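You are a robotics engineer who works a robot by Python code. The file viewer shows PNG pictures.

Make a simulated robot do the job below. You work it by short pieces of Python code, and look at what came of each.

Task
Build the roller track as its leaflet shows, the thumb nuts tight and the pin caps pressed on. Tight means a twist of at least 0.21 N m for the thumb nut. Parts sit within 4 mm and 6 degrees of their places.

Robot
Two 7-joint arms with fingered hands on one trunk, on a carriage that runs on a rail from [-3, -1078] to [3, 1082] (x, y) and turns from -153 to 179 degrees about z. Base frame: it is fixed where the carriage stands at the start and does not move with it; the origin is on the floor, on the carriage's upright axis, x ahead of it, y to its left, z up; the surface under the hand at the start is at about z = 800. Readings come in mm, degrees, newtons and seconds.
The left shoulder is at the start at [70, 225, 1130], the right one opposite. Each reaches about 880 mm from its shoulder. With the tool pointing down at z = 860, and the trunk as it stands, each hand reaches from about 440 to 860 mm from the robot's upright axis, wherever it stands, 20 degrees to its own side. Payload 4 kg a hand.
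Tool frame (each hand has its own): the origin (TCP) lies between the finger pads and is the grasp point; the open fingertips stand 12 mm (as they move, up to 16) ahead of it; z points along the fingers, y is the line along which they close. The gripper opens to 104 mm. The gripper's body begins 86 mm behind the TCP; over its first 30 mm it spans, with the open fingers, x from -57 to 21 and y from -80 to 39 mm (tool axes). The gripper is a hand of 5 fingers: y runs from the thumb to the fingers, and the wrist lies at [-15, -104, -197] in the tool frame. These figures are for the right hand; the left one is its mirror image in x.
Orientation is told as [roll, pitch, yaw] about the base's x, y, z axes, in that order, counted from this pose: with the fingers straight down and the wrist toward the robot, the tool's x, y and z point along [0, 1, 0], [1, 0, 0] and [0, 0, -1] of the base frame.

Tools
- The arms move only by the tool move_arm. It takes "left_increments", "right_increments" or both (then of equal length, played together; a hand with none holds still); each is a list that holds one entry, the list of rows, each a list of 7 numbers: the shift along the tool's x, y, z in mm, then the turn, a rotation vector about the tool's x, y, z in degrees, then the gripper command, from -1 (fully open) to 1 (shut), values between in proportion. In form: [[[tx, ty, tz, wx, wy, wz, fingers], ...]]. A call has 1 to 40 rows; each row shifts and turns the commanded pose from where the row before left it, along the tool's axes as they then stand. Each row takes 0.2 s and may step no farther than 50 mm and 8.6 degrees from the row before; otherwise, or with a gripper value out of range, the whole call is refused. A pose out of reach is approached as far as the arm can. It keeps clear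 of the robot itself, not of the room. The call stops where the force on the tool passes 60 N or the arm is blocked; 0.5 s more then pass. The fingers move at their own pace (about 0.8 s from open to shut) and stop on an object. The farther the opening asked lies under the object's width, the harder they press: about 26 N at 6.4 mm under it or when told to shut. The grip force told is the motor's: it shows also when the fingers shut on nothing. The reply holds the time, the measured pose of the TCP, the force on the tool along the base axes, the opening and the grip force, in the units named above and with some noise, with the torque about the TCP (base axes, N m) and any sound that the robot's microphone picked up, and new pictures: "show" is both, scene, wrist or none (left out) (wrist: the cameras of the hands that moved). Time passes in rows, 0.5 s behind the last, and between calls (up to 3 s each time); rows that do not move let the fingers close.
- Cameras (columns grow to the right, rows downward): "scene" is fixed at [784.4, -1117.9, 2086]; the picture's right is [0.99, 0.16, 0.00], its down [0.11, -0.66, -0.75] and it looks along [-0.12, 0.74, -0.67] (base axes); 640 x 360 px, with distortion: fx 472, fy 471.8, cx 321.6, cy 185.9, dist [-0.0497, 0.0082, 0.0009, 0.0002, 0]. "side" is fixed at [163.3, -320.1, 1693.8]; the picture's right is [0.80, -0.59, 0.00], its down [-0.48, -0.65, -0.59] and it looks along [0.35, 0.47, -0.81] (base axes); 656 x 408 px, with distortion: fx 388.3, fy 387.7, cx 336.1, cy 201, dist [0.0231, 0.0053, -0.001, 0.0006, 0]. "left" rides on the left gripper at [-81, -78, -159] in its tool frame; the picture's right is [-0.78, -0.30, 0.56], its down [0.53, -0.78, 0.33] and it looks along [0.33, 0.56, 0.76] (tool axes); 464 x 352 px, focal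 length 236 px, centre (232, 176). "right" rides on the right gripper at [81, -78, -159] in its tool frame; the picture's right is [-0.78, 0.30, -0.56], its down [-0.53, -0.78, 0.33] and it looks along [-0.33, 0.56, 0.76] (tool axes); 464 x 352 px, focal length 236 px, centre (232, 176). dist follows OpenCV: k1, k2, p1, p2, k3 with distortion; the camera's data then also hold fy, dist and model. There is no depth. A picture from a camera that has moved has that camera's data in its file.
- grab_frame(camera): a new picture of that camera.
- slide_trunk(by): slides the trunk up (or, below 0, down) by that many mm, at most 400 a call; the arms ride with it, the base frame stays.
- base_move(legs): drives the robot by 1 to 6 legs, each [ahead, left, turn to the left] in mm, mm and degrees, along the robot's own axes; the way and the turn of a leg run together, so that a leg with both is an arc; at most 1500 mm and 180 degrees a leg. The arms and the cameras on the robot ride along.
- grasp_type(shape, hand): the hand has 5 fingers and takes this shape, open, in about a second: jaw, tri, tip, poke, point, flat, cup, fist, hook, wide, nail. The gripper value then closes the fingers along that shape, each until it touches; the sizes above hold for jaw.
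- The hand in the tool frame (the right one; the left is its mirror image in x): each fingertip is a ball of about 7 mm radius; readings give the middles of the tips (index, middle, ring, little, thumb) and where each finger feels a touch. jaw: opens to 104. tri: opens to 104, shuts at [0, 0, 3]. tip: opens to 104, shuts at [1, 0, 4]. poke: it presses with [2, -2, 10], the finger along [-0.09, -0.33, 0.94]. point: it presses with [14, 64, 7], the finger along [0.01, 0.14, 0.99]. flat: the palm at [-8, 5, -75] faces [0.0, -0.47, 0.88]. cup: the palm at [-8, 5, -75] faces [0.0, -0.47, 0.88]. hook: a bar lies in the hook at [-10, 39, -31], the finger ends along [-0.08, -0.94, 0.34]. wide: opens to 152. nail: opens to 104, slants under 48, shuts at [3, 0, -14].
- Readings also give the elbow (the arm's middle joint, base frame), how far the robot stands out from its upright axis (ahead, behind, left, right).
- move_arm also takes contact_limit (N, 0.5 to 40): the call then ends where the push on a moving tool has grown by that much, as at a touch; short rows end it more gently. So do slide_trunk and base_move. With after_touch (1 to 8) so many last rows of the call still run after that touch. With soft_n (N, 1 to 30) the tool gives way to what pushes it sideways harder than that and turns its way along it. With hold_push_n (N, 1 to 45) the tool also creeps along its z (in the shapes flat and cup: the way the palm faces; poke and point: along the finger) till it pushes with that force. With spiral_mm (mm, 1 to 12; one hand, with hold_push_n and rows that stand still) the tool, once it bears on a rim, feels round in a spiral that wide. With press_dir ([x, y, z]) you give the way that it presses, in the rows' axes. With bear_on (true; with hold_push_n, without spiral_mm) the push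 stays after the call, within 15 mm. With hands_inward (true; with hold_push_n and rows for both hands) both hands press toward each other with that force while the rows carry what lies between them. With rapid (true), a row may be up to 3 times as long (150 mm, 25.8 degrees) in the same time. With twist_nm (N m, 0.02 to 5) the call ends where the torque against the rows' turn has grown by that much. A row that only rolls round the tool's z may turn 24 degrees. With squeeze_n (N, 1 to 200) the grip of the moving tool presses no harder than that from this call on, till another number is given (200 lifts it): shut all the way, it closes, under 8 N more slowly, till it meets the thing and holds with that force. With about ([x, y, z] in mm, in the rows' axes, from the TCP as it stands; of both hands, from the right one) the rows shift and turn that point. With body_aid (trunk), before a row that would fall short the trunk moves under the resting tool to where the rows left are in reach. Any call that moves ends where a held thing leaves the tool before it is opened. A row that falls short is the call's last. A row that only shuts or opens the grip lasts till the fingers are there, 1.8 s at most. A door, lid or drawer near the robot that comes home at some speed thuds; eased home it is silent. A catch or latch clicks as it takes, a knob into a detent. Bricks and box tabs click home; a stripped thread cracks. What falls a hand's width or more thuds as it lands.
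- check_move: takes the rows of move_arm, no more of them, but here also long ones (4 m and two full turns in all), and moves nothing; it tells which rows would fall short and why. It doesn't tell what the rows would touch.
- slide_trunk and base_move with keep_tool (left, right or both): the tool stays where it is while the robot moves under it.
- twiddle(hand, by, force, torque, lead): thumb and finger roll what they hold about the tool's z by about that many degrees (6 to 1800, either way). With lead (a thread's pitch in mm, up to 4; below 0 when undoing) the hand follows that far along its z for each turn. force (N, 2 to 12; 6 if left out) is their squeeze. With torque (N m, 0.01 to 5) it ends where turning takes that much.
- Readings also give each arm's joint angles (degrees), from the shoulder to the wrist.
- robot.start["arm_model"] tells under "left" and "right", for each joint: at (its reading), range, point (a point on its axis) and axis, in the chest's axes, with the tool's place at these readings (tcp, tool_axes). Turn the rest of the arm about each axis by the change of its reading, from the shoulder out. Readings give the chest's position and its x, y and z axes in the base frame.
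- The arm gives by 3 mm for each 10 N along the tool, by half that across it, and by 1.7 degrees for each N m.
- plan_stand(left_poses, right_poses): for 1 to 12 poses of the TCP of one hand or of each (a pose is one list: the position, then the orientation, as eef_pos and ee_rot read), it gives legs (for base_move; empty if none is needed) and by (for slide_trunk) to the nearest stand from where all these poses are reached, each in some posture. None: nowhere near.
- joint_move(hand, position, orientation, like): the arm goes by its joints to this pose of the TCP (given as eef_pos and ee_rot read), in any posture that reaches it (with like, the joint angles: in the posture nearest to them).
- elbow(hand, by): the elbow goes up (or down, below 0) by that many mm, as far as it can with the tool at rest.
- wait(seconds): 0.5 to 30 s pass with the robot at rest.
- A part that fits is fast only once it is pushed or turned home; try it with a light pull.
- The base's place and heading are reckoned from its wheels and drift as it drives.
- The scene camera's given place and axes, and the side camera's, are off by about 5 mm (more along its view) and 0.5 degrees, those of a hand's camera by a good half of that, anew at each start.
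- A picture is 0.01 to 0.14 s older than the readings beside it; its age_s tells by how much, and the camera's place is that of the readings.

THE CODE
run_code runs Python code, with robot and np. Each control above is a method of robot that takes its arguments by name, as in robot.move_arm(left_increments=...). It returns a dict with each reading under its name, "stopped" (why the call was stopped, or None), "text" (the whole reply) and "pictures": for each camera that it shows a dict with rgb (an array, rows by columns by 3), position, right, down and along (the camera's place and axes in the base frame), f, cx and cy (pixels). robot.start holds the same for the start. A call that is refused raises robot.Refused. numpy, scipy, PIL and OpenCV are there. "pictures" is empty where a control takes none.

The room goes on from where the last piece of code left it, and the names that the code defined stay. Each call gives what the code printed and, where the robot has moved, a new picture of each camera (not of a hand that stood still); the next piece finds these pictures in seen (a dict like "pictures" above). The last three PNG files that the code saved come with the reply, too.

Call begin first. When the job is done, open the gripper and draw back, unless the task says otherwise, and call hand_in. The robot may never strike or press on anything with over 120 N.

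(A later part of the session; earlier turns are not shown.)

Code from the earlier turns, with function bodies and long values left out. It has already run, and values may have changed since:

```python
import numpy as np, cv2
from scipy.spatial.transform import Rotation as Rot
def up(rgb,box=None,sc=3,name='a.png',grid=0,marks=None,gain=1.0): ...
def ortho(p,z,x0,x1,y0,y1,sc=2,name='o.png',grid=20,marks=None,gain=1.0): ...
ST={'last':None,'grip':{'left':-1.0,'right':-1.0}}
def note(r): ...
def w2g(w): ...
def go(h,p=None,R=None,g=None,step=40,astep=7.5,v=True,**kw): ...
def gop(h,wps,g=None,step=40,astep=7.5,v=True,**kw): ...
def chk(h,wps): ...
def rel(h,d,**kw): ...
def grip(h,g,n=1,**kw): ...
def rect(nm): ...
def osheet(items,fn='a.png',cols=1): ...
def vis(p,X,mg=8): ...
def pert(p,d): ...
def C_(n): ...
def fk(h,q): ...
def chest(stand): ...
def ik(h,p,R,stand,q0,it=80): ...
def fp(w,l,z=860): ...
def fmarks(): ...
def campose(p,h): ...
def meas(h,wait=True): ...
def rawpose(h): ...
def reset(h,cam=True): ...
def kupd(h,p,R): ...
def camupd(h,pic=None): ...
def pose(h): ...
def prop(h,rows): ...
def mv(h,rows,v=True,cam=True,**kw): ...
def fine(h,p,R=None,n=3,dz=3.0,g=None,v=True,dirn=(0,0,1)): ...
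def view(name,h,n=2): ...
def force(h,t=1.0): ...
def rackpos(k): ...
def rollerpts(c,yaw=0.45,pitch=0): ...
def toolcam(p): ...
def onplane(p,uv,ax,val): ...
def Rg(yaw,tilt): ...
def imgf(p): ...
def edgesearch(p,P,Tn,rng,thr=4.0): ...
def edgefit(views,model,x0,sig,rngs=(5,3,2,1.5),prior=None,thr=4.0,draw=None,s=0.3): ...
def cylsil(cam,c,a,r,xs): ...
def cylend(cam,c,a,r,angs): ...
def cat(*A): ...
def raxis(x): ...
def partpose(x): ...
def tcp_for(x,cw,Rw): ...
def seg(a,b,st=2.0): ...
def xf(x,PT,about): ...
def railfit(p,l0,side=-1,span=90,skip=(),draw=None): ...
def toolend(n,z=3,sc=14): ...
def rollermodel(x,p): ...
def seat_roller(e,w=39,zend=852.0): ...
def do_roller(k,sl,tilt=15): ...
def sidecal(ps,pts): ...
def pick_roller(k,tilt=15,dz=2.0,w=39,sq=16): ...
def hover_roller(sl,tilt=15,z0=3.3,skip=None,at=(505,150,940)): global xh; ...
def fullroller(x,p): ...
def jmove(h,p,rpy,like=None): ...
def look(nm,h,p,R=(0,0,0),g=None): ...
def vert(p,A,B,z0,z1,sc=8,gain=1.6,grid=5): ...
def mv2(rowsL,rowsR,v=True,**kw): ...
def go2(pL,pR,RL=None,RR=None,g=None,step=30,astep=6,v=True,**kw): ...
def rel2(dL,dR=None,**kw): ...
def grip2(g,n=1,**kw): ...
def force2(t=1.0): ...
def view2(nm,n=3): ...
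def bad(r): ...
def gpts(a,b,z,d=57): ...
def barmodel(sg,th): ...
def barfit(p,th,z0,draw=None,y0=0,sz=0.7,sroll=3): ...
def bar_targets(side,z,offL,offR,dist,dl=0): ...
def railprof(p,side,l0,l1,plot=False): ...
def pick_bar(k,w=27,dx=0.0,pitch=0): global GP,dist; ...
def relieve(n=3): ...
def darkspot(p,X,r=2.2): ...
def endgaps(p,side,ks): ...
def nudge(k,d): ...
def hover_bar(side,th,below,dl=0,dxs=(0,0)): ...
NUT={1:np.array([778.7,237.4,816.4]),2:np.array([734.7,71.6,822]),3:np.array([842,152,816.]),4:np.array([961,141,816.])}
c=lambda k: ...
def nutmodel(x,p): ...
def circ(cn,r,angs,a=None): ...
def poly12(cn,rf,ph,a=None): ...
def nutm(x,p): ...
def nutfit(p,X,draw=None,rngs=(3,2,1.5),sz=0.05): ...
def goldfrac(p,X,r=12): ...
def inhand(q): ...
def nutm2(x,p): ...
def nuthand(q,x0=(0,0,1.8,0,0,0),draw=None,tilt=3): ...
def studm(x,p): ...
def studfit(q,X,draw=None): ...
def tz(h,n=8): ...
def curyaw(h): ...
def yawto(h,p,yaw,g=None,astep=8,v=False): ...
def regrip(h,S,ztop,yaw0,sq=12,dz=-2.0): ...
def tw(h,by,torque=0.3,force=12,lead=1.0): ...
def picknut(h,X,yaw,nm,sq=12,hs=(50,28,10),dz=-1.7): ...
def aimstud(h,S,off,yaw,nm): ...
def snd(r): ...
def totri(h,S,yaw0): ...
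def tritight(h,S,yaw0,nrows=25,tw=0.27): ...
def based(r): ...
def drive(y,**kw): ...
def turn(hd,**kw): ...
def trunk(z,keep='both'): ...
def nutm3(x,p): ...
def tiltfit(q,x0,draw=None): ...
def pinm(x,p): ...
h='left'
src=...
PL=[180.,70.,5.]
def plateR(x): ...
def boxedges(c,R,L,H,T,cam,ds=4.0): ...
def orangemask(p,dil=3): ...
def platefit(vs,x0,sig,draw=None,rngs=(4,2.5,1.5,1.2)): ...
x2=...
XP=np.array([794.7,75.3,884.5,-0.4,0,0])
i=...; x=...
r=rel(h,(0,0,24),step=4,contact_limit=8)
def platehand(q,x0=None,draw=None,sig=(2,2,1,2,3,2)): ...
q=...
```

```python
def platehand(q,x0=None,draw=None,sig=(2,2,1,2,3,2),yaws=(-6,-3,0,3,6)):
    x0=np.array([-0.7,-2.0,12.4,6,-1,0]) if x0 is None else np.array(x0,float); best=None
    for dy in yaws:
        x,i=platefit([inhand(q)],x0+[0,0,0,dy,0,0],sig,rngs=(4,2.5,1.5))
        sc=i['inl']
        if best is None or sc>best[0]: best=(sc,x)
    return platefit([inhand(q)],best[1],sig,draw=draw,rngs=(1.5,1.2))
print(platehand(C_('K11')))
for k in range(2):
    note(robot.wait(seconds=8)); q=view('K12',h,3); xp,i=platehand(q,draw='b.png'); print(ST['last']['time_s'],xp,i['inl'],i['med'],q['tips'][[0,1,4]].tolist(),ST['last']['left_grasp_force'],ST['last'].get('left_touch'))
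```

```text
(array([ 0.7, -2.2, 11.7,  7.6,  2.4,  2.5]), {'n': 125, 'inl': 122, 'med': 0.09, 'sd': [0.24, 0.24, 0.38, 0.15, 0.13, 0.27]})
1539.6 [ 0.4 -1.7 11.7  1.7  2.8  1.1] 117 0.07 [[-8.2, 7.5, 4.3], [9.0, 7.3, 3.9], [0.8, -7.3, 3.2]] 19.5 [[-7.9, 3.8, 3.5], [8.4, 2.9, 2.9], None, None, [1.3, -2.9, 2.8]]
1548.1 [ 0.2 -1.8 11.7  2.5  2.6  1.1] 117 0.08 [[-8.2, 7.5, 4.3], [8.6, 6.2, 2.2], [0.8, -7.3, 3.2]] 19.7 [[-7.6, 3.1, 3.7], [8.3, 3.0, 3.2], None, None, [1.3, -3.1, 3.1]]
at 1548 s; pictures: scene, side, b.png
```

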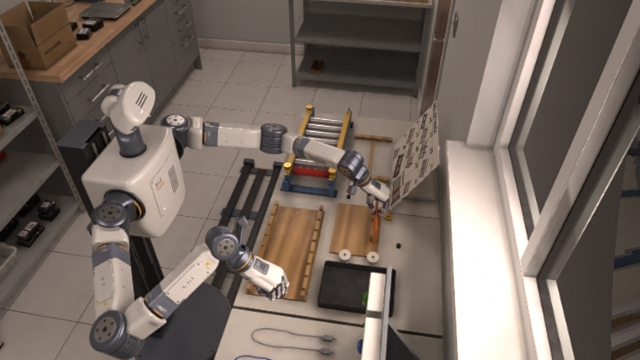

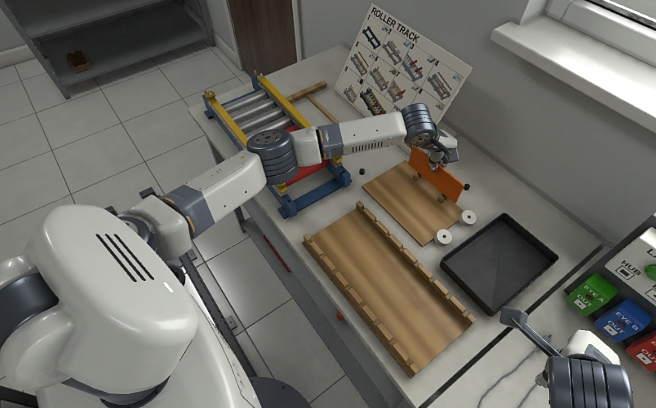

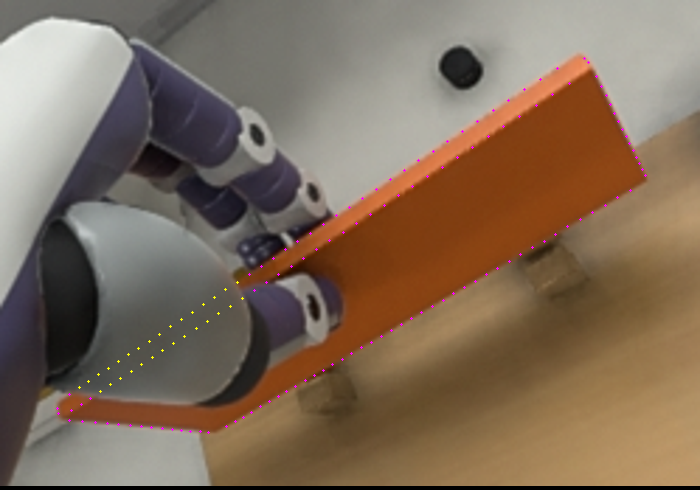

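```python
r=grip(h,1,2,squeeze_n=200)
for k in range(6):
    q=view('K12',h,2); xp,i=platehand(q,xp,yaws=(-4,0,4)); print(ST['last']['time_s'],xp,i['inl'],i['med'],q['tips'][[0,1,4]].tolist(),ST['last']['left_grasp_force'])
    note(robot.wait(seconds=3))
```

```text
t=1548.6 left pos=[794.5, 75.5, 902.1] rot=[0.1, 0.1, -0.3] F=[-0.2, -0.8, -0.9] T=[-0.02, -0.01, -0.03] w=0.0 gf=25.9 stop=None est [794.3  75.8 901.5] left_mean force: [-0.08, -0.15, -0.91] | left_touch: [[-8.3, 1.9, 4.2], [9.6, 1.8, 2.9], -, -, [1.6, -2.6, 3.5]] | right_mean force: [0.04, 0.03, -0.05]
1549.1 [ 0.1 -2.1 11.7  1.7  2.5  1.1] 117 0.09 [[-9.0, 7.2, 3.6], [8.6, 6.2, 2.2], [0.8, -7.3, 3.2]] 26.4
1552.6 [ 0.1 -2.1 11.7  1.7  2.5  1.1] 116 0.08 [[-9.0, 7.2, 3.6], [8.6, 6.2, 2.2], [0.8, -7.3, 3.2]] 25.9
1556.1 [-0.3 -2.6 11.8  7.6 -0.   2.1] 121 0.1 [[-8.2, 7.4, 4.3], [9.9, 5.3, 2.2], [-0.3, -8.6, 2.7]] 25.7
1559.7 [-1.  -2.9 11.8  0.6  0.1  0.4] 117 0.1 [[-10.1, 6.3, 4.1], [7.0, 5.7, 2.1], [-0.3, -8.6, 2.7]] 26.0
1563.2 [-0.4 -1.9 11.8  1.9  0.4  0.9] 116 0.1 [[-9.0, 7.1, 4.1], [8.6, 6.0, 2.9], [0.8, -8.1, 2.7]] 26.2
1566.7 [-0.4 -1.9 11.8  1.9  0.4  0.9] 117 0.09 [[-9.0, 7.1, 4.1], [8.6, 6.0, 2.9], [0.8, -8.1, 2.7]] 25.7
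at 1570 s; pictures: scene, side
```

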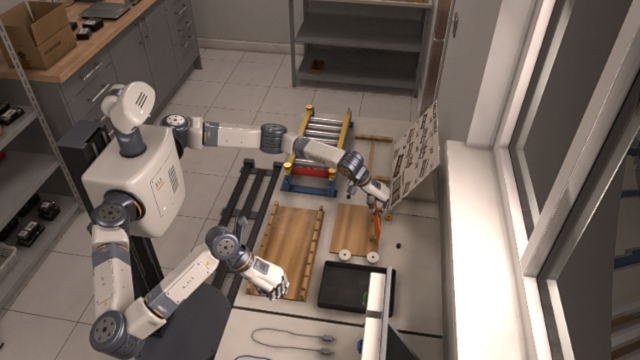

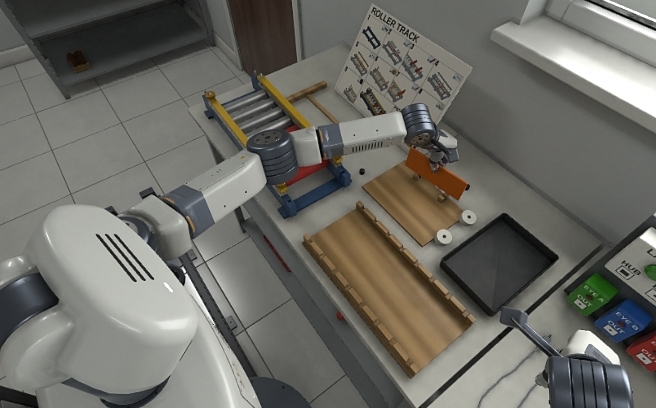

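```python
r=grip(h,1,2,squeeze_n=9)
for k in range(9):
    q=view('K12',h,2); xp,i=platehand(q,xp,yaws=(-4,0,4)); print(ST['last']['time_s'],xp,i['inl'],i['med'],q['tips'][[0,1,4]].tolist(),ST['last']['left_grasp_force'])
    if xp[2]<9: r=grip(h,1,1,squeeze_n=20); break
    note(robot.wait(seconds=2.5))
```

```text
t=1570.5 left pos=[794.5, 75.4, 902.1] rot=[0.1, 0.1, -0.3] F=[-1.5, -0.5, -0.8] T=[0.02, -0.03, -0.04] w=0.0 gf=10.1 stop=None est [794.3  75.8 901.5] left_mean force: [0.16, -0.08, -0.85] | left_touch: [[-7.8, 3.1, 4.4], [9.1, 1.1, 3.2], -, -, [1.5, -3.5, 3.4]] | right_mean force: [-0.3, 0.0, 0.19]
1571.0 [-0.1 -2.1 11.2  5.3  1.6  2. ] 124 0.09 [[-9.2, 7.7, 5.1], [8.8, 5.9, 4.3], [0.8, -8.9, 4.3]] 9.7
1574.0 [-0.4 -2.3 11.6  4.3  1.4  1.3] 122 0.1 [[-8.8, 8.6, 3.6], [7.3, 5.5, 4.0], [0.2, -8.7, 3.4]] 9.1
1577.0 [-0.3 -2.6 11.6  5.5  1.4  1.5] 122 0.07 [[-8.8, 8.6, 3.6], [8.1, 6.4, 3.1], [0.2, -8.7, 3.4]] 8.9
1580.0 [-0.3 -2.6 11.6  5.5  1.4  1.5] 121 0.07 [[-8.8, 8.6, 3.6], [8.1, 6.4, 3.1], [0.2, -8.7, 3.4]] 9.5
1583.1 [-0.2 -2.4 11.6  5.4  1.3  1.1] 122 0.09 [[-8.8, 8.6, 3.6], [8.1, 6.4, 3.1], [0.2, -8.7, 3.4]] 8.8
1586.1 [-0.2 -2.4 11.6  5.4  1.3  1.1] 123 0.09 [[-8.8, 8.6, 3.6], [8.1, 6.4, 3.1], [0.2, -8.7, 3.4]] 9.8
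1589.1 [-0.3 -2.1 11.9  5.1  0.8 -0.5] 125 0.11 [[-9.0, 8.5, 4.0], [7.8, 5.5, 4.9], [0.2, -8.7, 3.4]] 9.4
1592.1 [ 0.3 -2.4 11.7  7.9  1.6  1.1] 121 0.1 [[-7.1, 9.8, 3.9], [8.0, 6.2, 2.8], [0.2, -8.7, 3.4]] 9.2
1595.1 [-0.1 -2.3 12.   6.1  1.4  0. ] 124 0.09 [[-9.1, 8.3, 2.8], [8.0, 6.2, 2.8], [0.2, -8.7, 3.4]] 9.2
at 1598 s; pictures: scene, side
```

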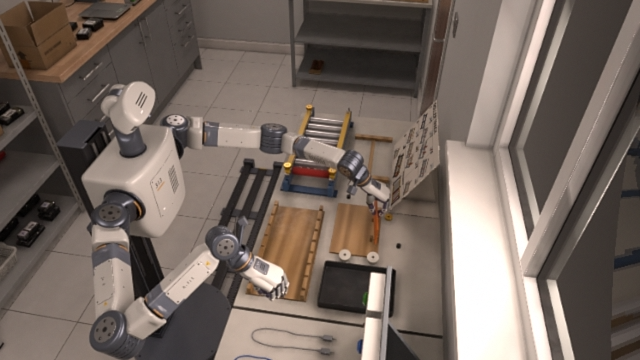

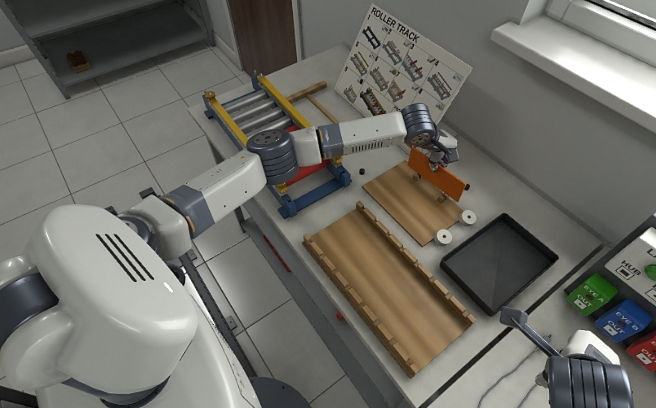

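```python
r=grip('left',1,1,squeeze_n=14,v=False)
r=go('left',(780,75,980),(0,0,0),step=15,v=False)
r=go('left',(570,190,1060),(0,0,0),step=20,v=False)
def pcheck(nm='Kp'):
    global xp
    q=view(nm,'left',1); xp,i=platehand(q,xp,yaws=(-5,0,5)); print('plate in hand',ST['last']['time_s'],xp,i['inl'],ST['last']['left_grasp_force'])
pcheck()
q0=ST['last']['right_joint angles']
for st in [(330,20,1110),(330,25,1110),(380,20,1110)]:
    print(st,[np.round(np.r_[ik('right',p,(0,0,yw),st,q0)[1:3]]).tolist() for p,yw in[((840.5,150.8,814),-3),((840.5,150.8,814),-33),((820,150,950),-10)]])
r=drive(330); r=turn(22); pcheck()
```

```text
plate in hand 1604.0 [-0.2 -3.3 11.9  6.2  1.4  0.9] 120 13.9
(330, 20, 1110) [[0.0, 54.0], [0.0, 41.0], [0.0, 40.0]]
(330, 25, 1110) [[0.0, 55.0], [0.0, 40.0], [0.0, 40.0]]
(380, 20, 1110) [[0.0, 53.0], [0.0, 44.0], [0.0, 42.0]]
base [-2.7, 328.5, -0.7] chest z 1137.7 None | L [ 568.4  621.2 1060.6] [ 0.  -0.4  0.5] | R [ 539.4   30.2 1030.1] [-0.2 -0.2  0. ] []
base [-0.8, 326.2, 22.1] chest z 1138.0 None | L [ 410.7  816.4 1060.6] [ 0.1 -0.4 23.2] | R [ 612.5  261.5 1029.5] [-0.2 -0.1 22.9] []
plate in hand 1609.3 [ 0.1 -3.5 11.6  8.9  0.9  1.6] 110 13.6
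at 1609 s; pictures: scene, right, left, side
```

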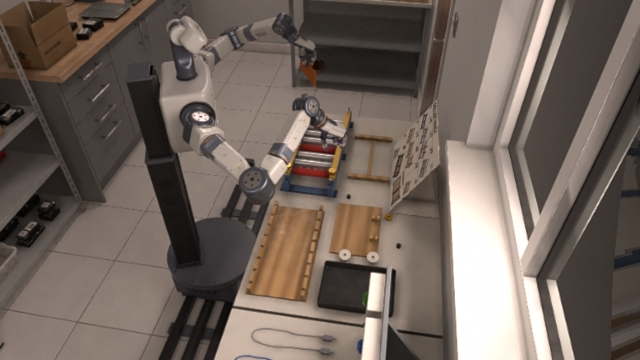

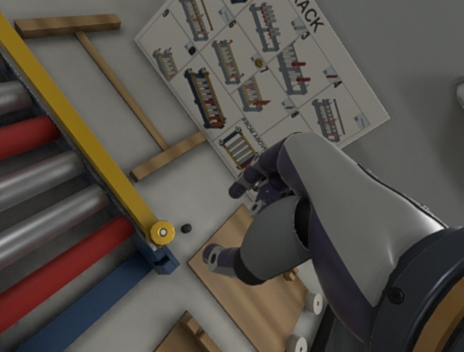

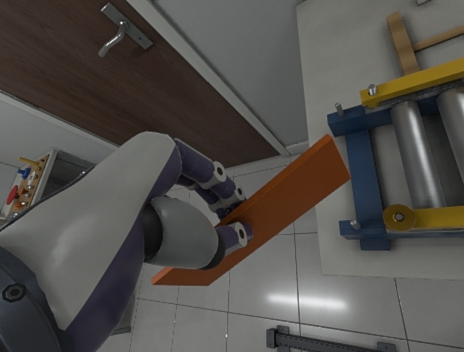

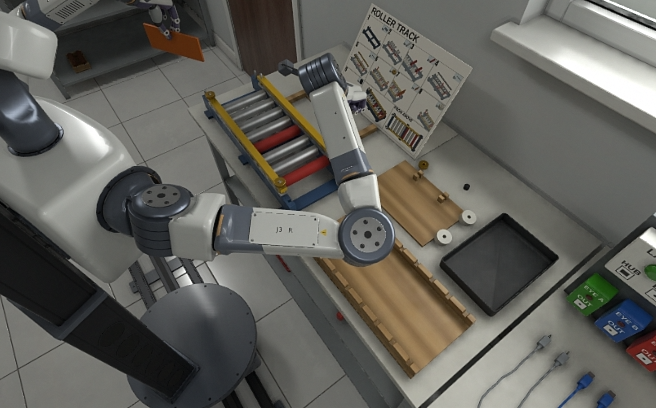

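```python
h='right'
r=note(robot.grasp_type(shape='tri',hand=h)); reset(h); ST['grip'][h]=-1
r=grip(h,w2g(40),2,v=False,squeeze_n=14)
X=NUT[3].copy()
chk(h,[((800,150,940),(0,0,-25)),((X[0],X[1],880),(0,0,-33)),((X[0],X[1],812),(0,0,-33))])
r=gop(h,[((800,150,940),(0,0,-25)),((X[0],X[1],880),(0,0,-33))],step=22,astep=6)
q=view('M1',h,3); x,i=nutfit(q,X,'b.png',rngs=(5,3,2,1.5)); print(x,i)
up(ortho(q,806,780,880,100,200,8,None,10,gain=1.6).convert('RGB') and np.array(ortho(q,806,780,880,100,200,8,None,10,gain=1.6)),None,1,'a.png')
pcheck()
```

```text
every row is in reach
right fingertips at the last pose, as now bent (base frame): [[867.0, 142.0, 808.0], [859.0, 128.0, 809.0], [822.0, 133.0, 868.0], [814.0, 125.0, 874.0], [818.0, 165.0, 809.0]]
t=1616.1 right pos=[841.1, 149.8, 880.5] rot=[0.0, 0.2, -32.8] F=[-0.1, 0.4, 0.4] T=[0.01, 0.01, -0.01] w=39.4 gf=0.0 stop=None est [840.8 149.9 880.4] left_touch: [[-10.2, 3.8, 4.2], [4.5, 2.0, 3.8], -, -, [-1.0, -3.1, 3.1]]
[840.9 150.7 816.3  -4.2  14.3] {'n': 63, 'inl': 59, 'med': 0.15, 'sd': [0.15, 0.15, 0.05, 3.13, 0.11]}
plate in hand 1617.1 [ 0.1 -3.5 11.5  7.7  1.2  0.4] 108 14.1
at 1617 s; pictures: scene, right, side, b.png, a.png
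```

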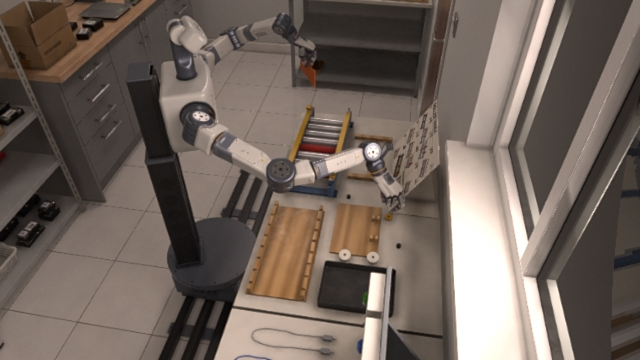

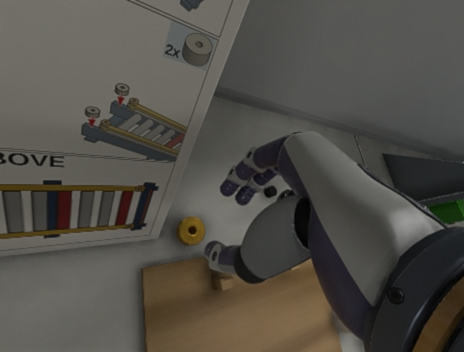

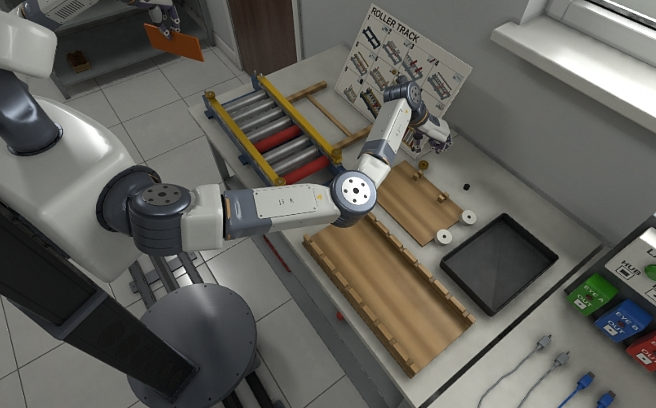

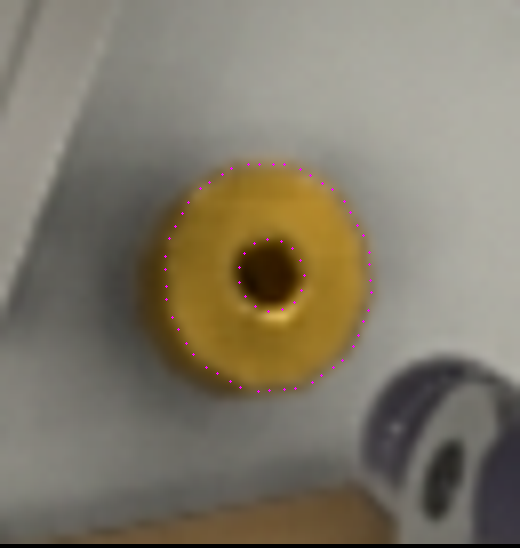

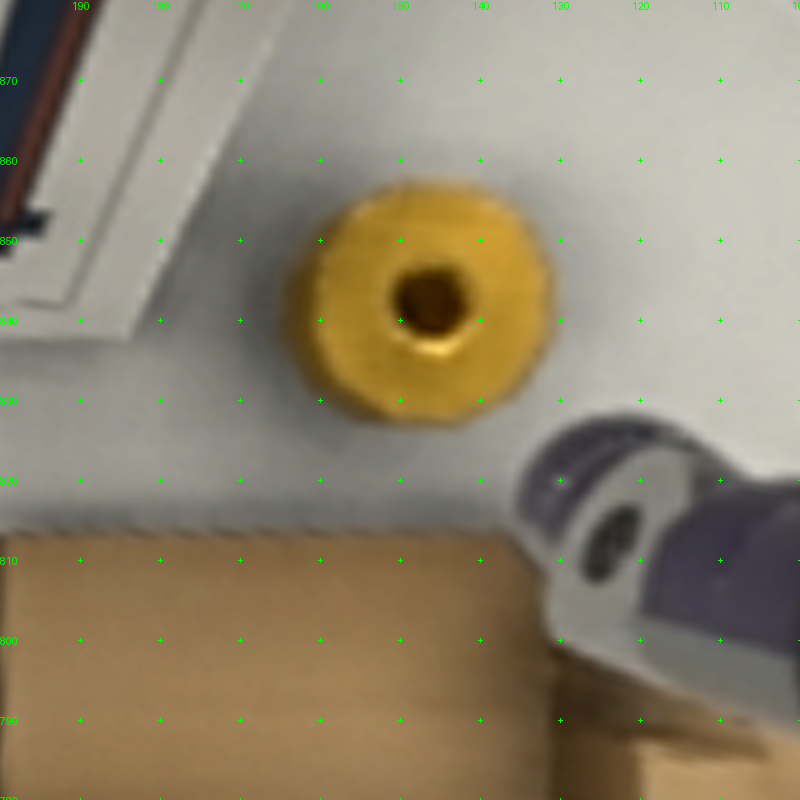

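```python
X=np.array([840.9,150.7,816.3]); yw=-34; e=np.array([np.cos(np.radians(yw)),np.sin(np.radians(yw)),0])
r=go(h,(X[0],X[1],845),(0,0,yw),g=w2g(38),step=8,contact_limit=3,v=False); q=view('M2',h,3); x,i=nutfit(q,X); print(x,i,r['stopped'])
ok=not bad(r) and goldfrac(q,X)>0.6
if ok:
    X[:2]=0.5*(X[:2]+x[:2])
    r=go(h,X+0.5*e+[0,0,10],(0,0,yw),step=5,contact_limit=3,v=False); q=view('M3',h,3); x,i=nutfit(q,X); print(x,i,r['stopped'])
    ok=not bad(r) and goldfrac(q,X)>0.6
if ok:
    X[:2]=0.5*(X[:2]+x[:2])
    r=go(h,X+0.5*e+[0,0,-1.8],(0,0,yw),step=2,contact_limit=2.5); q=view('M4',h,3); x,i=nuthand(q); print(x,i)
    ok=not bad(r) and goldfrac(q,X)>0.6 and np.linalg.norm(x[:2])<2.5
if ok:
    r=grip(h,w2g(32),1,v=False); r=grip(h,1,1,squeeze_n=14)
q2=view('M5',h,3); print(nuthand(q2),q2['tips'][[0,1,4]])
osheet([up(a,(160,130,320,290),5,None,gain=1.6) for a in(q,q2)],'a.png',cols=2)
```

```text
[841.2 150.8 816.3  -4.1  14.3] {'n': 62, 'inl': 55, 'med': 0.21, 'sd': [0.15, 0.15, 0.05, 3.16, 0.11]} None
[841.5 151.  816.3  -5.3  14.4] {'n': 62, 'inl': 61, 'med': 0.19, 'sd': [0.12, 0.15, 0.05, 2.81, 0.1]} None
t=1623.1 right pos=[842.5, 150.0, 814.1] rot=[0.3, -0.1, -34.2] F=[0.8, 0.6, 1.4] T=[0.05, 0.03, -0.02] w=37.2 gf=0.1 stop=None est [841.9 150.4 814.4] left_touch: [[-10.8, 4.6, 4.1], [5.1, 1.6, 2.9], -, -, [-0.8, -3.2, 3.1]] | right_touch: [-, -, -, -, [-5.3, -31.3, 6.1]]
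[-1.3  0.3  1.8  1.1 -0.8 -0.4] {'n': 62, 'inl': 56, 'med': 0.19, 'sd': [0.15, 0.16, 0.1, 2.82, 1.4, 1.26]}
t=1625.5 right pos=[842.2, 149.3, 814.5] rot=[0.2, -0.1, -34.2] F=[0.8, -1.1, -0.1] T=[-0.01, 0.02, 0.03] w=21.0 gf=14.0 stop=None est [841.8 150.2 814.3] left_mean force: [-0.07, 0.05, -1.3] | left_touch: [[-10.1, 4.3, 4.1], [5.1, 2.2, 2.6], -, -, [-1.2, -3.0, 3.4]] | right_mean force: [0.12, -0.03, 0.06] | right_touch: [[6.9, 11.7, 2.9], [-6.8, 13.3, 3.8], -, -, [-1.8, -13.8, 2.8]]
(array([ 0.1, -1.2,  1.8,  5. ,  1. ,  0.8]), {'n': 49, 'inl': 47, 'med': 0.18, 'sd': [0.16, 0.16, 0.1, 3.23, 1.39, 1.25]}) [[  9.1  15.5   3.8]
 [ -7.5  17.2   4.3]
 [  0.4 -18.8   2.2]]
at 1626 s; pictures: scene, right, side, a.png
```

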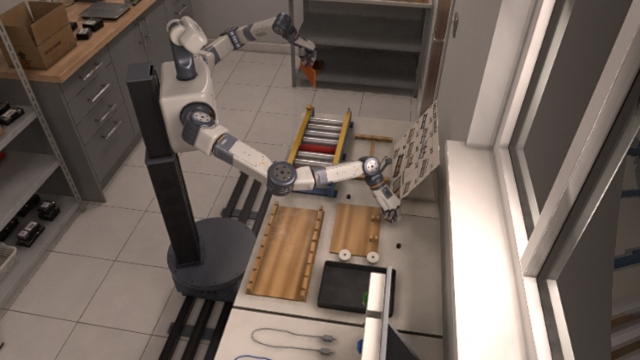

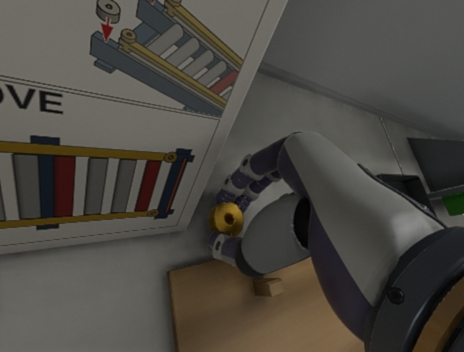

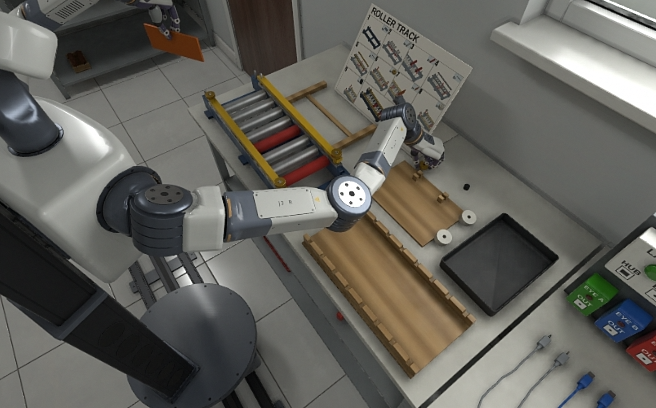

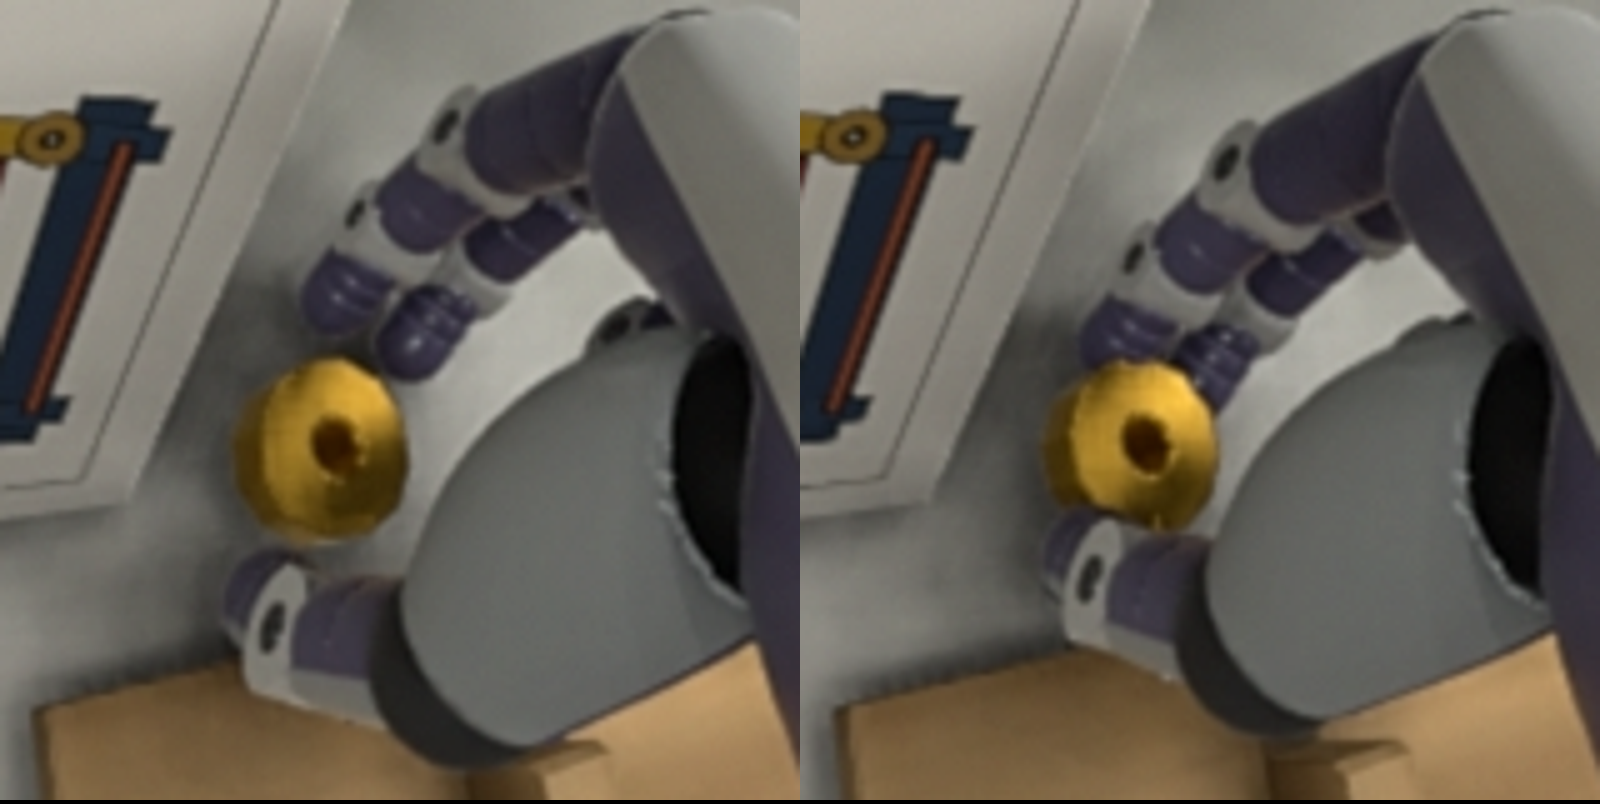

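```python
r=rel(h,(0,0,24),step=8,v=False); r=go(h,(825,145,890),(0,0,-30),step=15,v=False)
r=go(h,(780,160,960),(0,0,-15),step=20,v=False)
r=go(h,(640,250,1010),(0,0,20),step=22,astep=6)
q=view('M6',h,3); print(nuthand(q,(0,-1,1.8,3,0,0)),q['tips'][[0,1,4]].tolist()); pcheck()
r=trunk(1220); r=turn(0); r=drive(850); pcheck()
q=view('M7',h,3); xh,i=nuthand(q,(0,-1,1.8,3,0,0),draw='b.png'); print(xh,i,q['tips'][[0,1,4]].tolist(),ST['last'].get('right_touch'),ST['last']['right_grasp_force'])
```

```text
t=1632.1 right pos=[640.7, 250.4, 1012.8] rot=[0.0, -0.2, 19.8] F=[0.4, 0.2, -0.4] T=[-0.01, 0.02, 0.03] w=18.3 gf=13.9 stop=None est [ 641.   250.1 1011.5] left_touch: [[-10.2, 3.6, 4.6], [5.1, 1.3, 2.8], -, -, [-1.1, -3.1, 3.4]] | right_touch: [[5.9, 11.5, 3.2], [-7.2, 11.9, 4.7], -, -, [-1.3, -14.6, 3.2]]
(array([-0. , -1.4,  1.8,  5.4,  0.2,  0.5]), {'n': 49, 'inl': 45, 'med': 0.13, 'sd': [0.16, 0.14, 0.1, 2.83, 1.35, 1.12]}) [[8.7, 14.8, 3.8], [-8.9, 17.4, 3.6], [1.2, -18.7, 3.1]]
plate in hand 1633.1 [ 0.1 -3.5 11.5  7.7  1.2  0.4] 109 14.0
base [-0.8, 326.2, 22.2] chest z 1220.7 None | L [ 410.4  817.4 1059.5] [ 0.  -0.3 23.2] | R [ 641.3  249.5 1011.1] [ 0.1 -0.  19.7] []
base [-0.5, 327.0, -0.1] chest z 1221.4 None | L [ 564.5  628.5 1060.7] [ 0.1 -0.4  1.1] | R [ 565.    15.6 1011. ] [ 0.1 -0.  -2.4] []
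base [0.1, 851.4, -0.4] chest z 1221.2 None | L [ 569.8 1144.8 1061.3] [ 0.1 -0.4  0.6] | R [ 563.8  531.  1010.5] [ 0.2 -0.1 -2.8] []
plate in hand 1640.5 [-0.  -3.6 11.9  7.8  1.2  0.4] 107 14.1
[ 0.3 -1.6  1.8  6.7  0.  -1.3] {'n': 52, 'inl': 44, 'med': 0.18, 'sd': [0.16, 0.16, 0.1, 3.24, 1.35, 1.29]} [[9.6, 15.2, 4.5], [-8.9, 17.4, 3.6], [0.2, -19.3, 2.6]] [[6.6, 12.0, 2.9], [-7.5, 13.1, 4.3], None, None, [-0.4, -14.5, 3.0]] 13.6
at 1641 s; pictures: scene, right, left, side, b.png
```

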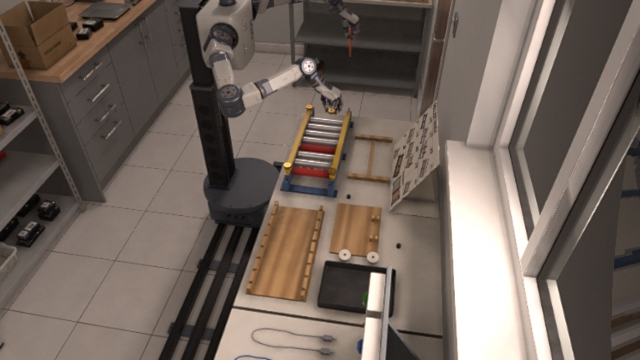

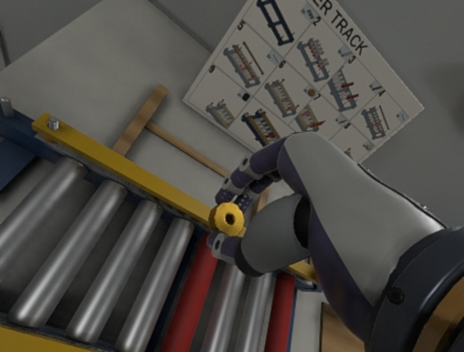

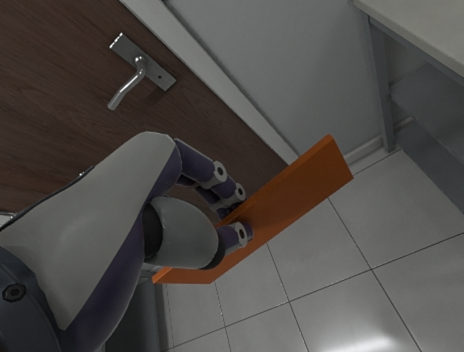

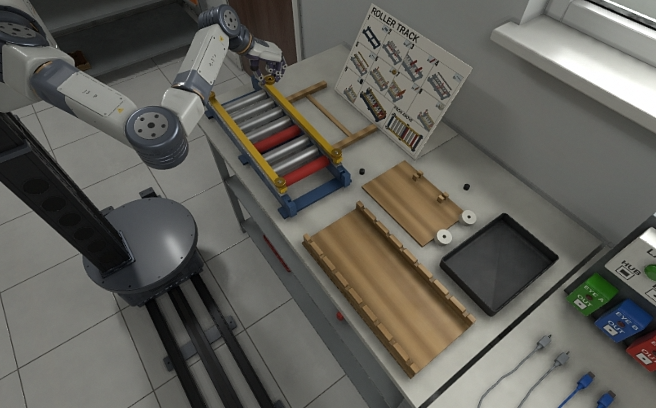

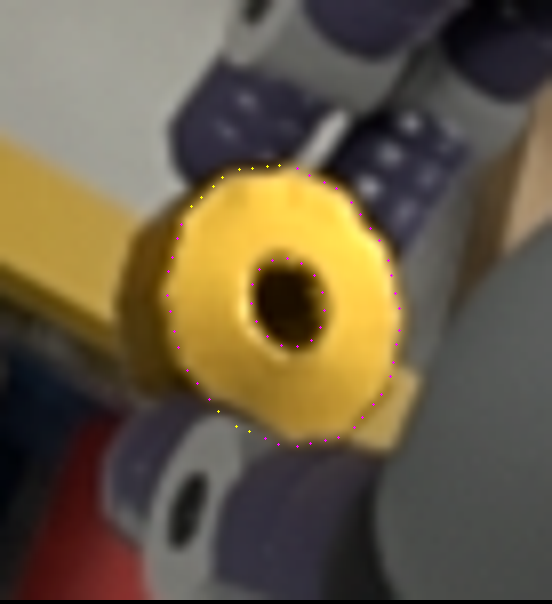

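```python
S=np.array([616.9,705.5,908])
r=go(h,(660,680,965),(0,0,0),step=25); q=view('M8',h,3); x,i=edgefit([q],studm,S,[3,3,0.05],rngs=(4,2,1.2,1.0),draw='a.png'); print(x,i)
E,o=aimstud(h,x,(0.1,-1.5),0,'M'); xh=nuthand(C_('M951'),(0,-1.5,1.8,5,0,0))[0]; print(E,o,xh,ST['last'].get('right_touch'))
```

```text
t=1643.6 right pos=[660.3, 683.1, 964.1] rot=[0.0, 0.1, -0.3] F=[0.1, 0.4, -1.0] T=[0.03, -0.01, -0.02] w=18.1 gf=13.9 stop=None est [660.1 682.3 964.6] left_touch: [[-10.1, 4.4, 4.4], [5.5, 2.6, 3.3], -, -, [-1.1, -2.2, 2.7]] | right_touch: [[7.0, 10.5, 5.6], [-7.7, 12.8, 3.7], -, -, [-1.8, -14.4, 2.8]]
[616.5 705.1 908. ] {'n': 22, 'inl': 22, 'med': 0.12, 'sd': [0.19, 0.21, 0.05]}
958 [616.9 705.3 908. ] 0.39 15
954 [616.8 704.8 908. ] 0.4 14
951 [616.7 705.1 908. ] 0.47 17
[616.8 705.1 908. ] [ 0.1 -1.5  0. ] [-0.2 -1.5  1.8  6.9  1.6 -0.9] [[6.6, 11.1, 5.5], [-7.6, 12.8, 3.3], None, None, [-1.1, -14.4, 2.9]]
at 1648 s; pictures: scene, right, side, a.png, b.png
```

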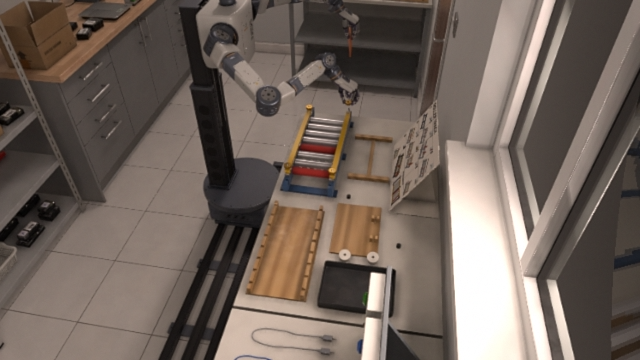

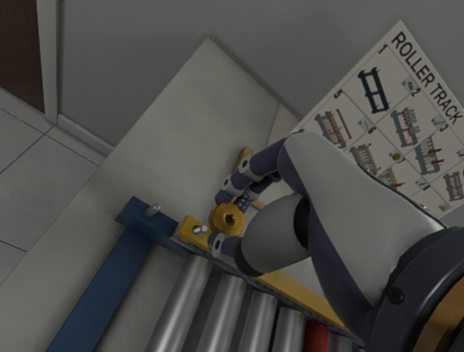

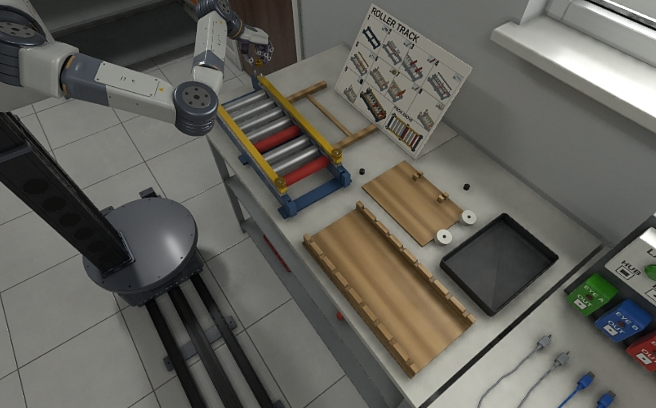

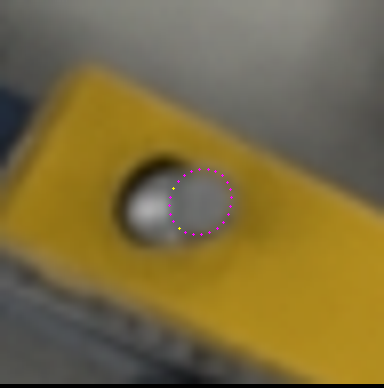

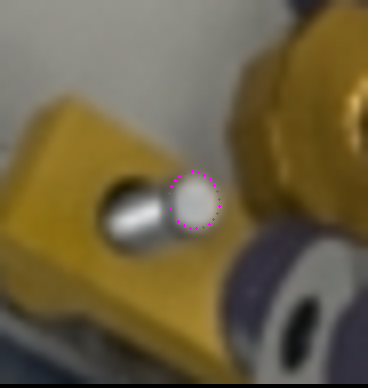

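```python
T=np.array([616.8,705.2,0])-np.array([-0.2,-1.4,0])
fine(h,(T[0],T[1],927),(0,0,0),n=3,dz=5)
q=view('M9',h,2); print(nuthand(q,(0,-1.5,1.8,5,0,0))[0])
r=go(h,(T[0],T[1],906),(0,0,0),step=1.0,contact_limit=2.5,v=False)
print(r['stopped'],pose(h)[0],force(h),ST['last']['right_ft_torque'],ST['last'].get('right_touch'))
q=view('M10',h,3); print(pose(h)[0],nuthand(q,(0,-1.5,1.8,5,0,0)))
up(q,(160,150,300,290),6,'a.png',gain=1.6); pcheck()
```

```text
fine right est [617.  706.4 926.8] [-0.08, 0.1, -0.16] F [-0.2, -0.7, -0.7] w 19.7
[ 0.2 -2.3  1.8  6.5  1.2 -1.3]
stopped in row 19 (right hand): the force on the tool changed by as much as was asked; the commanded pose now lies on the row's line, as far along as the tool got [617.4 705.9 910.2] [-0.8  1.2 -0.1] [0.03, -0.08, 0.0] [[6.9, 11.3, 4.6], [-6.9, 12.3, 3.4], None, None, [0.0, -13.0, 3.1]]
[617.4 705.9 910.2] (array([-0.5, -1. ,  1.8,  6.4, -0.3, -0.4]), {'n': 50, 'inl': 39, 'med': 0.32, 'sd': [0.22, 0.23, 0.1, 3.6, 1.62, 1.61]})
plate in hand 1657.0 [-0.2 -3.6 11.5  7.5  0.2  0.3] 107 14.0
at 1657 s; pictures: scene, right, side, a.png
```

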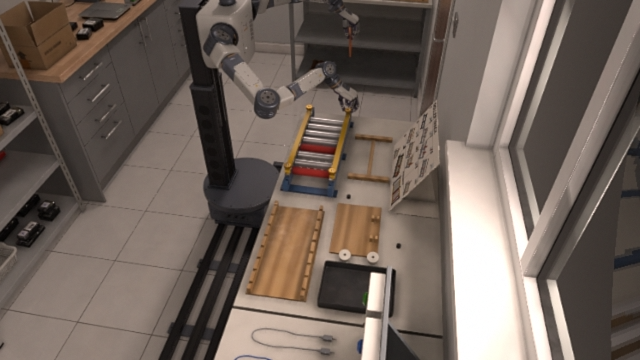

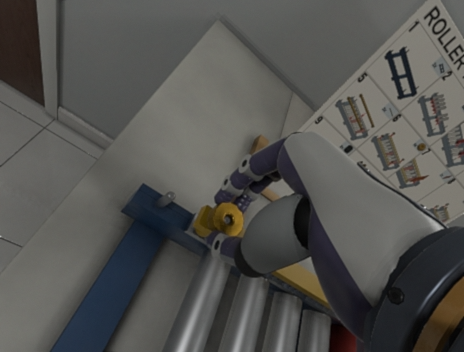

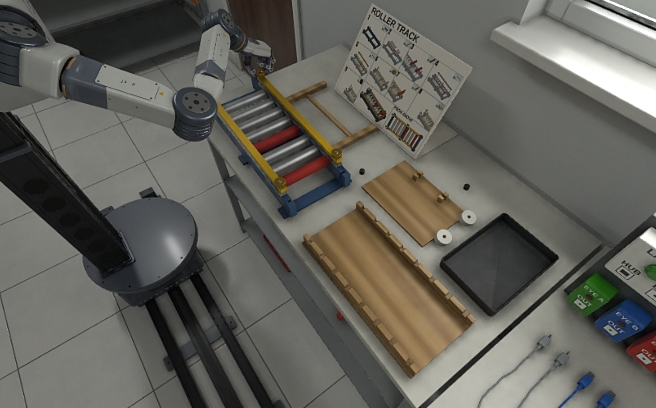

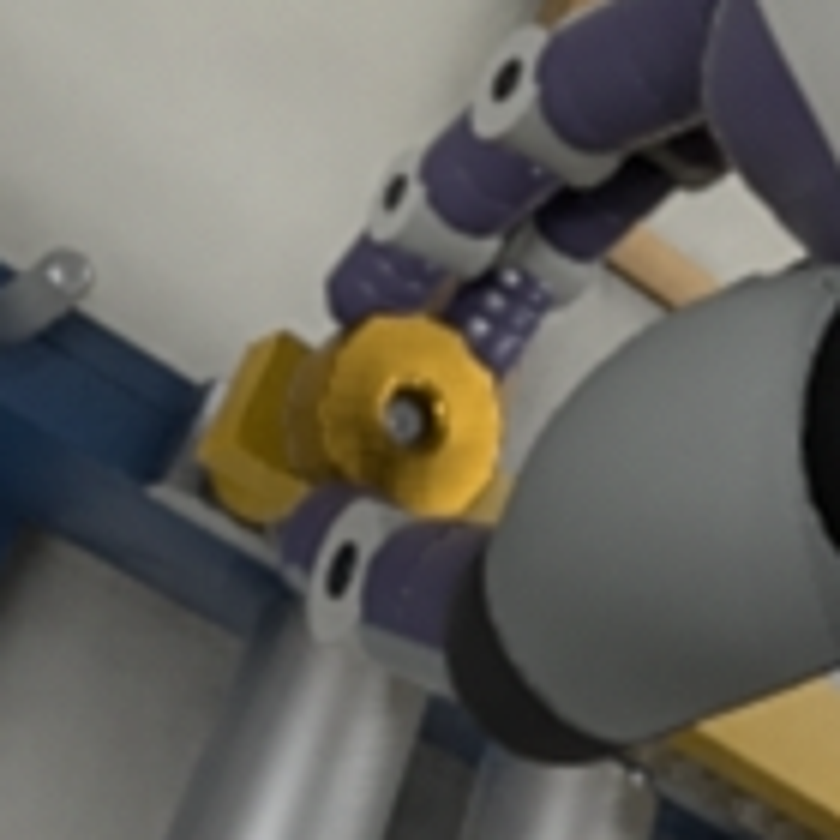

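```python
S=np.array([616.9,705.1,908])
r=mv(h,[[0,0,0,0,0,0,1]]*3+[[0,0,0,0,0,6,1]]*10,hold_push_n=2.5,twist_nm=0.12,about=[-1,-0.5,0],v=False); print(r['stopped'],snd(r),curyaw(h),tz(h,2))
r=grip(h,w2g(42),2,v=False); r=rel(h,(0,0,40),step=15,v=False); r=yawto(h,(S[0],S[1],950),0)
r=note(robot.grasp_type(shape='tip',hand=h)); reset(h); ST['grip'][h]=-1
r=grip(h,w2g(42),2,v=False); q=view('M11',h,2); x,i=nutfit(q,[S[0],S[1],912]); print(x,i)
r=go(h,(S[0],S[1],920),(0,0,0),step=12,contact_limit=3,v=False); r=go(h,(S[0],S[1],909.8),(0,0,0),step=4,contact_limit=3,v=False)
ims=[]
if not bad(r):
    r=grip(h,w2g(33),1,v=False)
    for k in range(4):
        r=tw(h,480,torque=0.1,force=8,lead=1.0)
        q2=view('M12',h,2); ims.append(up(q2,(190,180,270,260),6,None,gain=1.4)); pcheck()
        if r['stopped'] or snd(r) or xp[2]<8: break
    osheet(ims,'a.png',cols=4)
```

```text
None [] -60.04766445578975 ([-0.01, -0.01, 0.04], [2.1, 3.8, 0.4])
[617.5 704.8 912.    7.2  14.4] {'n': 63, 'inl': 52, 'med': 0.2, 'sd': [0.15, 0.16, 0.05, 3.25, 0.11]}
twiddle t=1699.9 right pos=[617.7, 705.4, 909.6] rot=[0.0, 0.1, -0.2] F=[-0.2, -0.1, 0.4] T=[-0.01, 0.02, 0.03] w=30.6 gf=0.0 stop=None | lmf: [-0.02, -0.13, -0.94] | left_touch: [[-9.1, 2.7, 4.4], [8.4, 1.7, 3.0], -, -, [-0.1, -3.6, 3.2]] | right_mean force: [-0.52, -0.08, 0.28] | fingers rolled: 478.0 | strokes: 12
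plate in hand 1700.9 [-0.6 -2.9 11.6  5.9 -0.1  2.7] 105 14.2
twiddle t=1729.5 right pos=[617.2, 705.1, 907.5] rot=[0.0, 0.1, -0.2] F=[0.0, 0.4, 0.0] T=[0.02, -0.03, 0.02] w=29.2 gf=0.0 stop=None | lmf: [-0.13, 0.07, -0.96] | left_touch: [[-8.5, 2.9, 4.5], [9.8, 1.8, 5.2], -, -, [2.1, -3.7, 3.9]] | right_mean force: [-0.56, -0.06, 0.17] | fingers rolled: 482.0 | strokes: 13
plate in hand 1730.6 [-0.2 -1.5 11.9  1.6  2.4  0.5] 102 14.3
twiddle t=1753.4 right pos=[617.5, 706.7, 908.1] rot=[0.0, 0.0, -0.1] F=[-0.3, -0.5, 0.0] T=[0.01, -0.02, -0.02] w=34.5 gf=0.0 stop=the twist at the wrist rose to the torque asked for | lmf: [0.22, 0.19, -0.88] | left_touch: [[-8.4, 3.7, 4.1], [6.8, 1.2, 2.8], -, -, [0.2, -3.3, 3.8]] | right_mean force: [0.52, -0.24, 0.12] | fingers rolled: 386.0 | strokes: 10 | stopped: the twist at the wrist rose to the torque asked for
plate in hand 1754.4 [-0.9 -3.1 11.9  3.5  1.   0.7] 107 14.0
at 1754 s; pictures: scene, right, side, a.png
```

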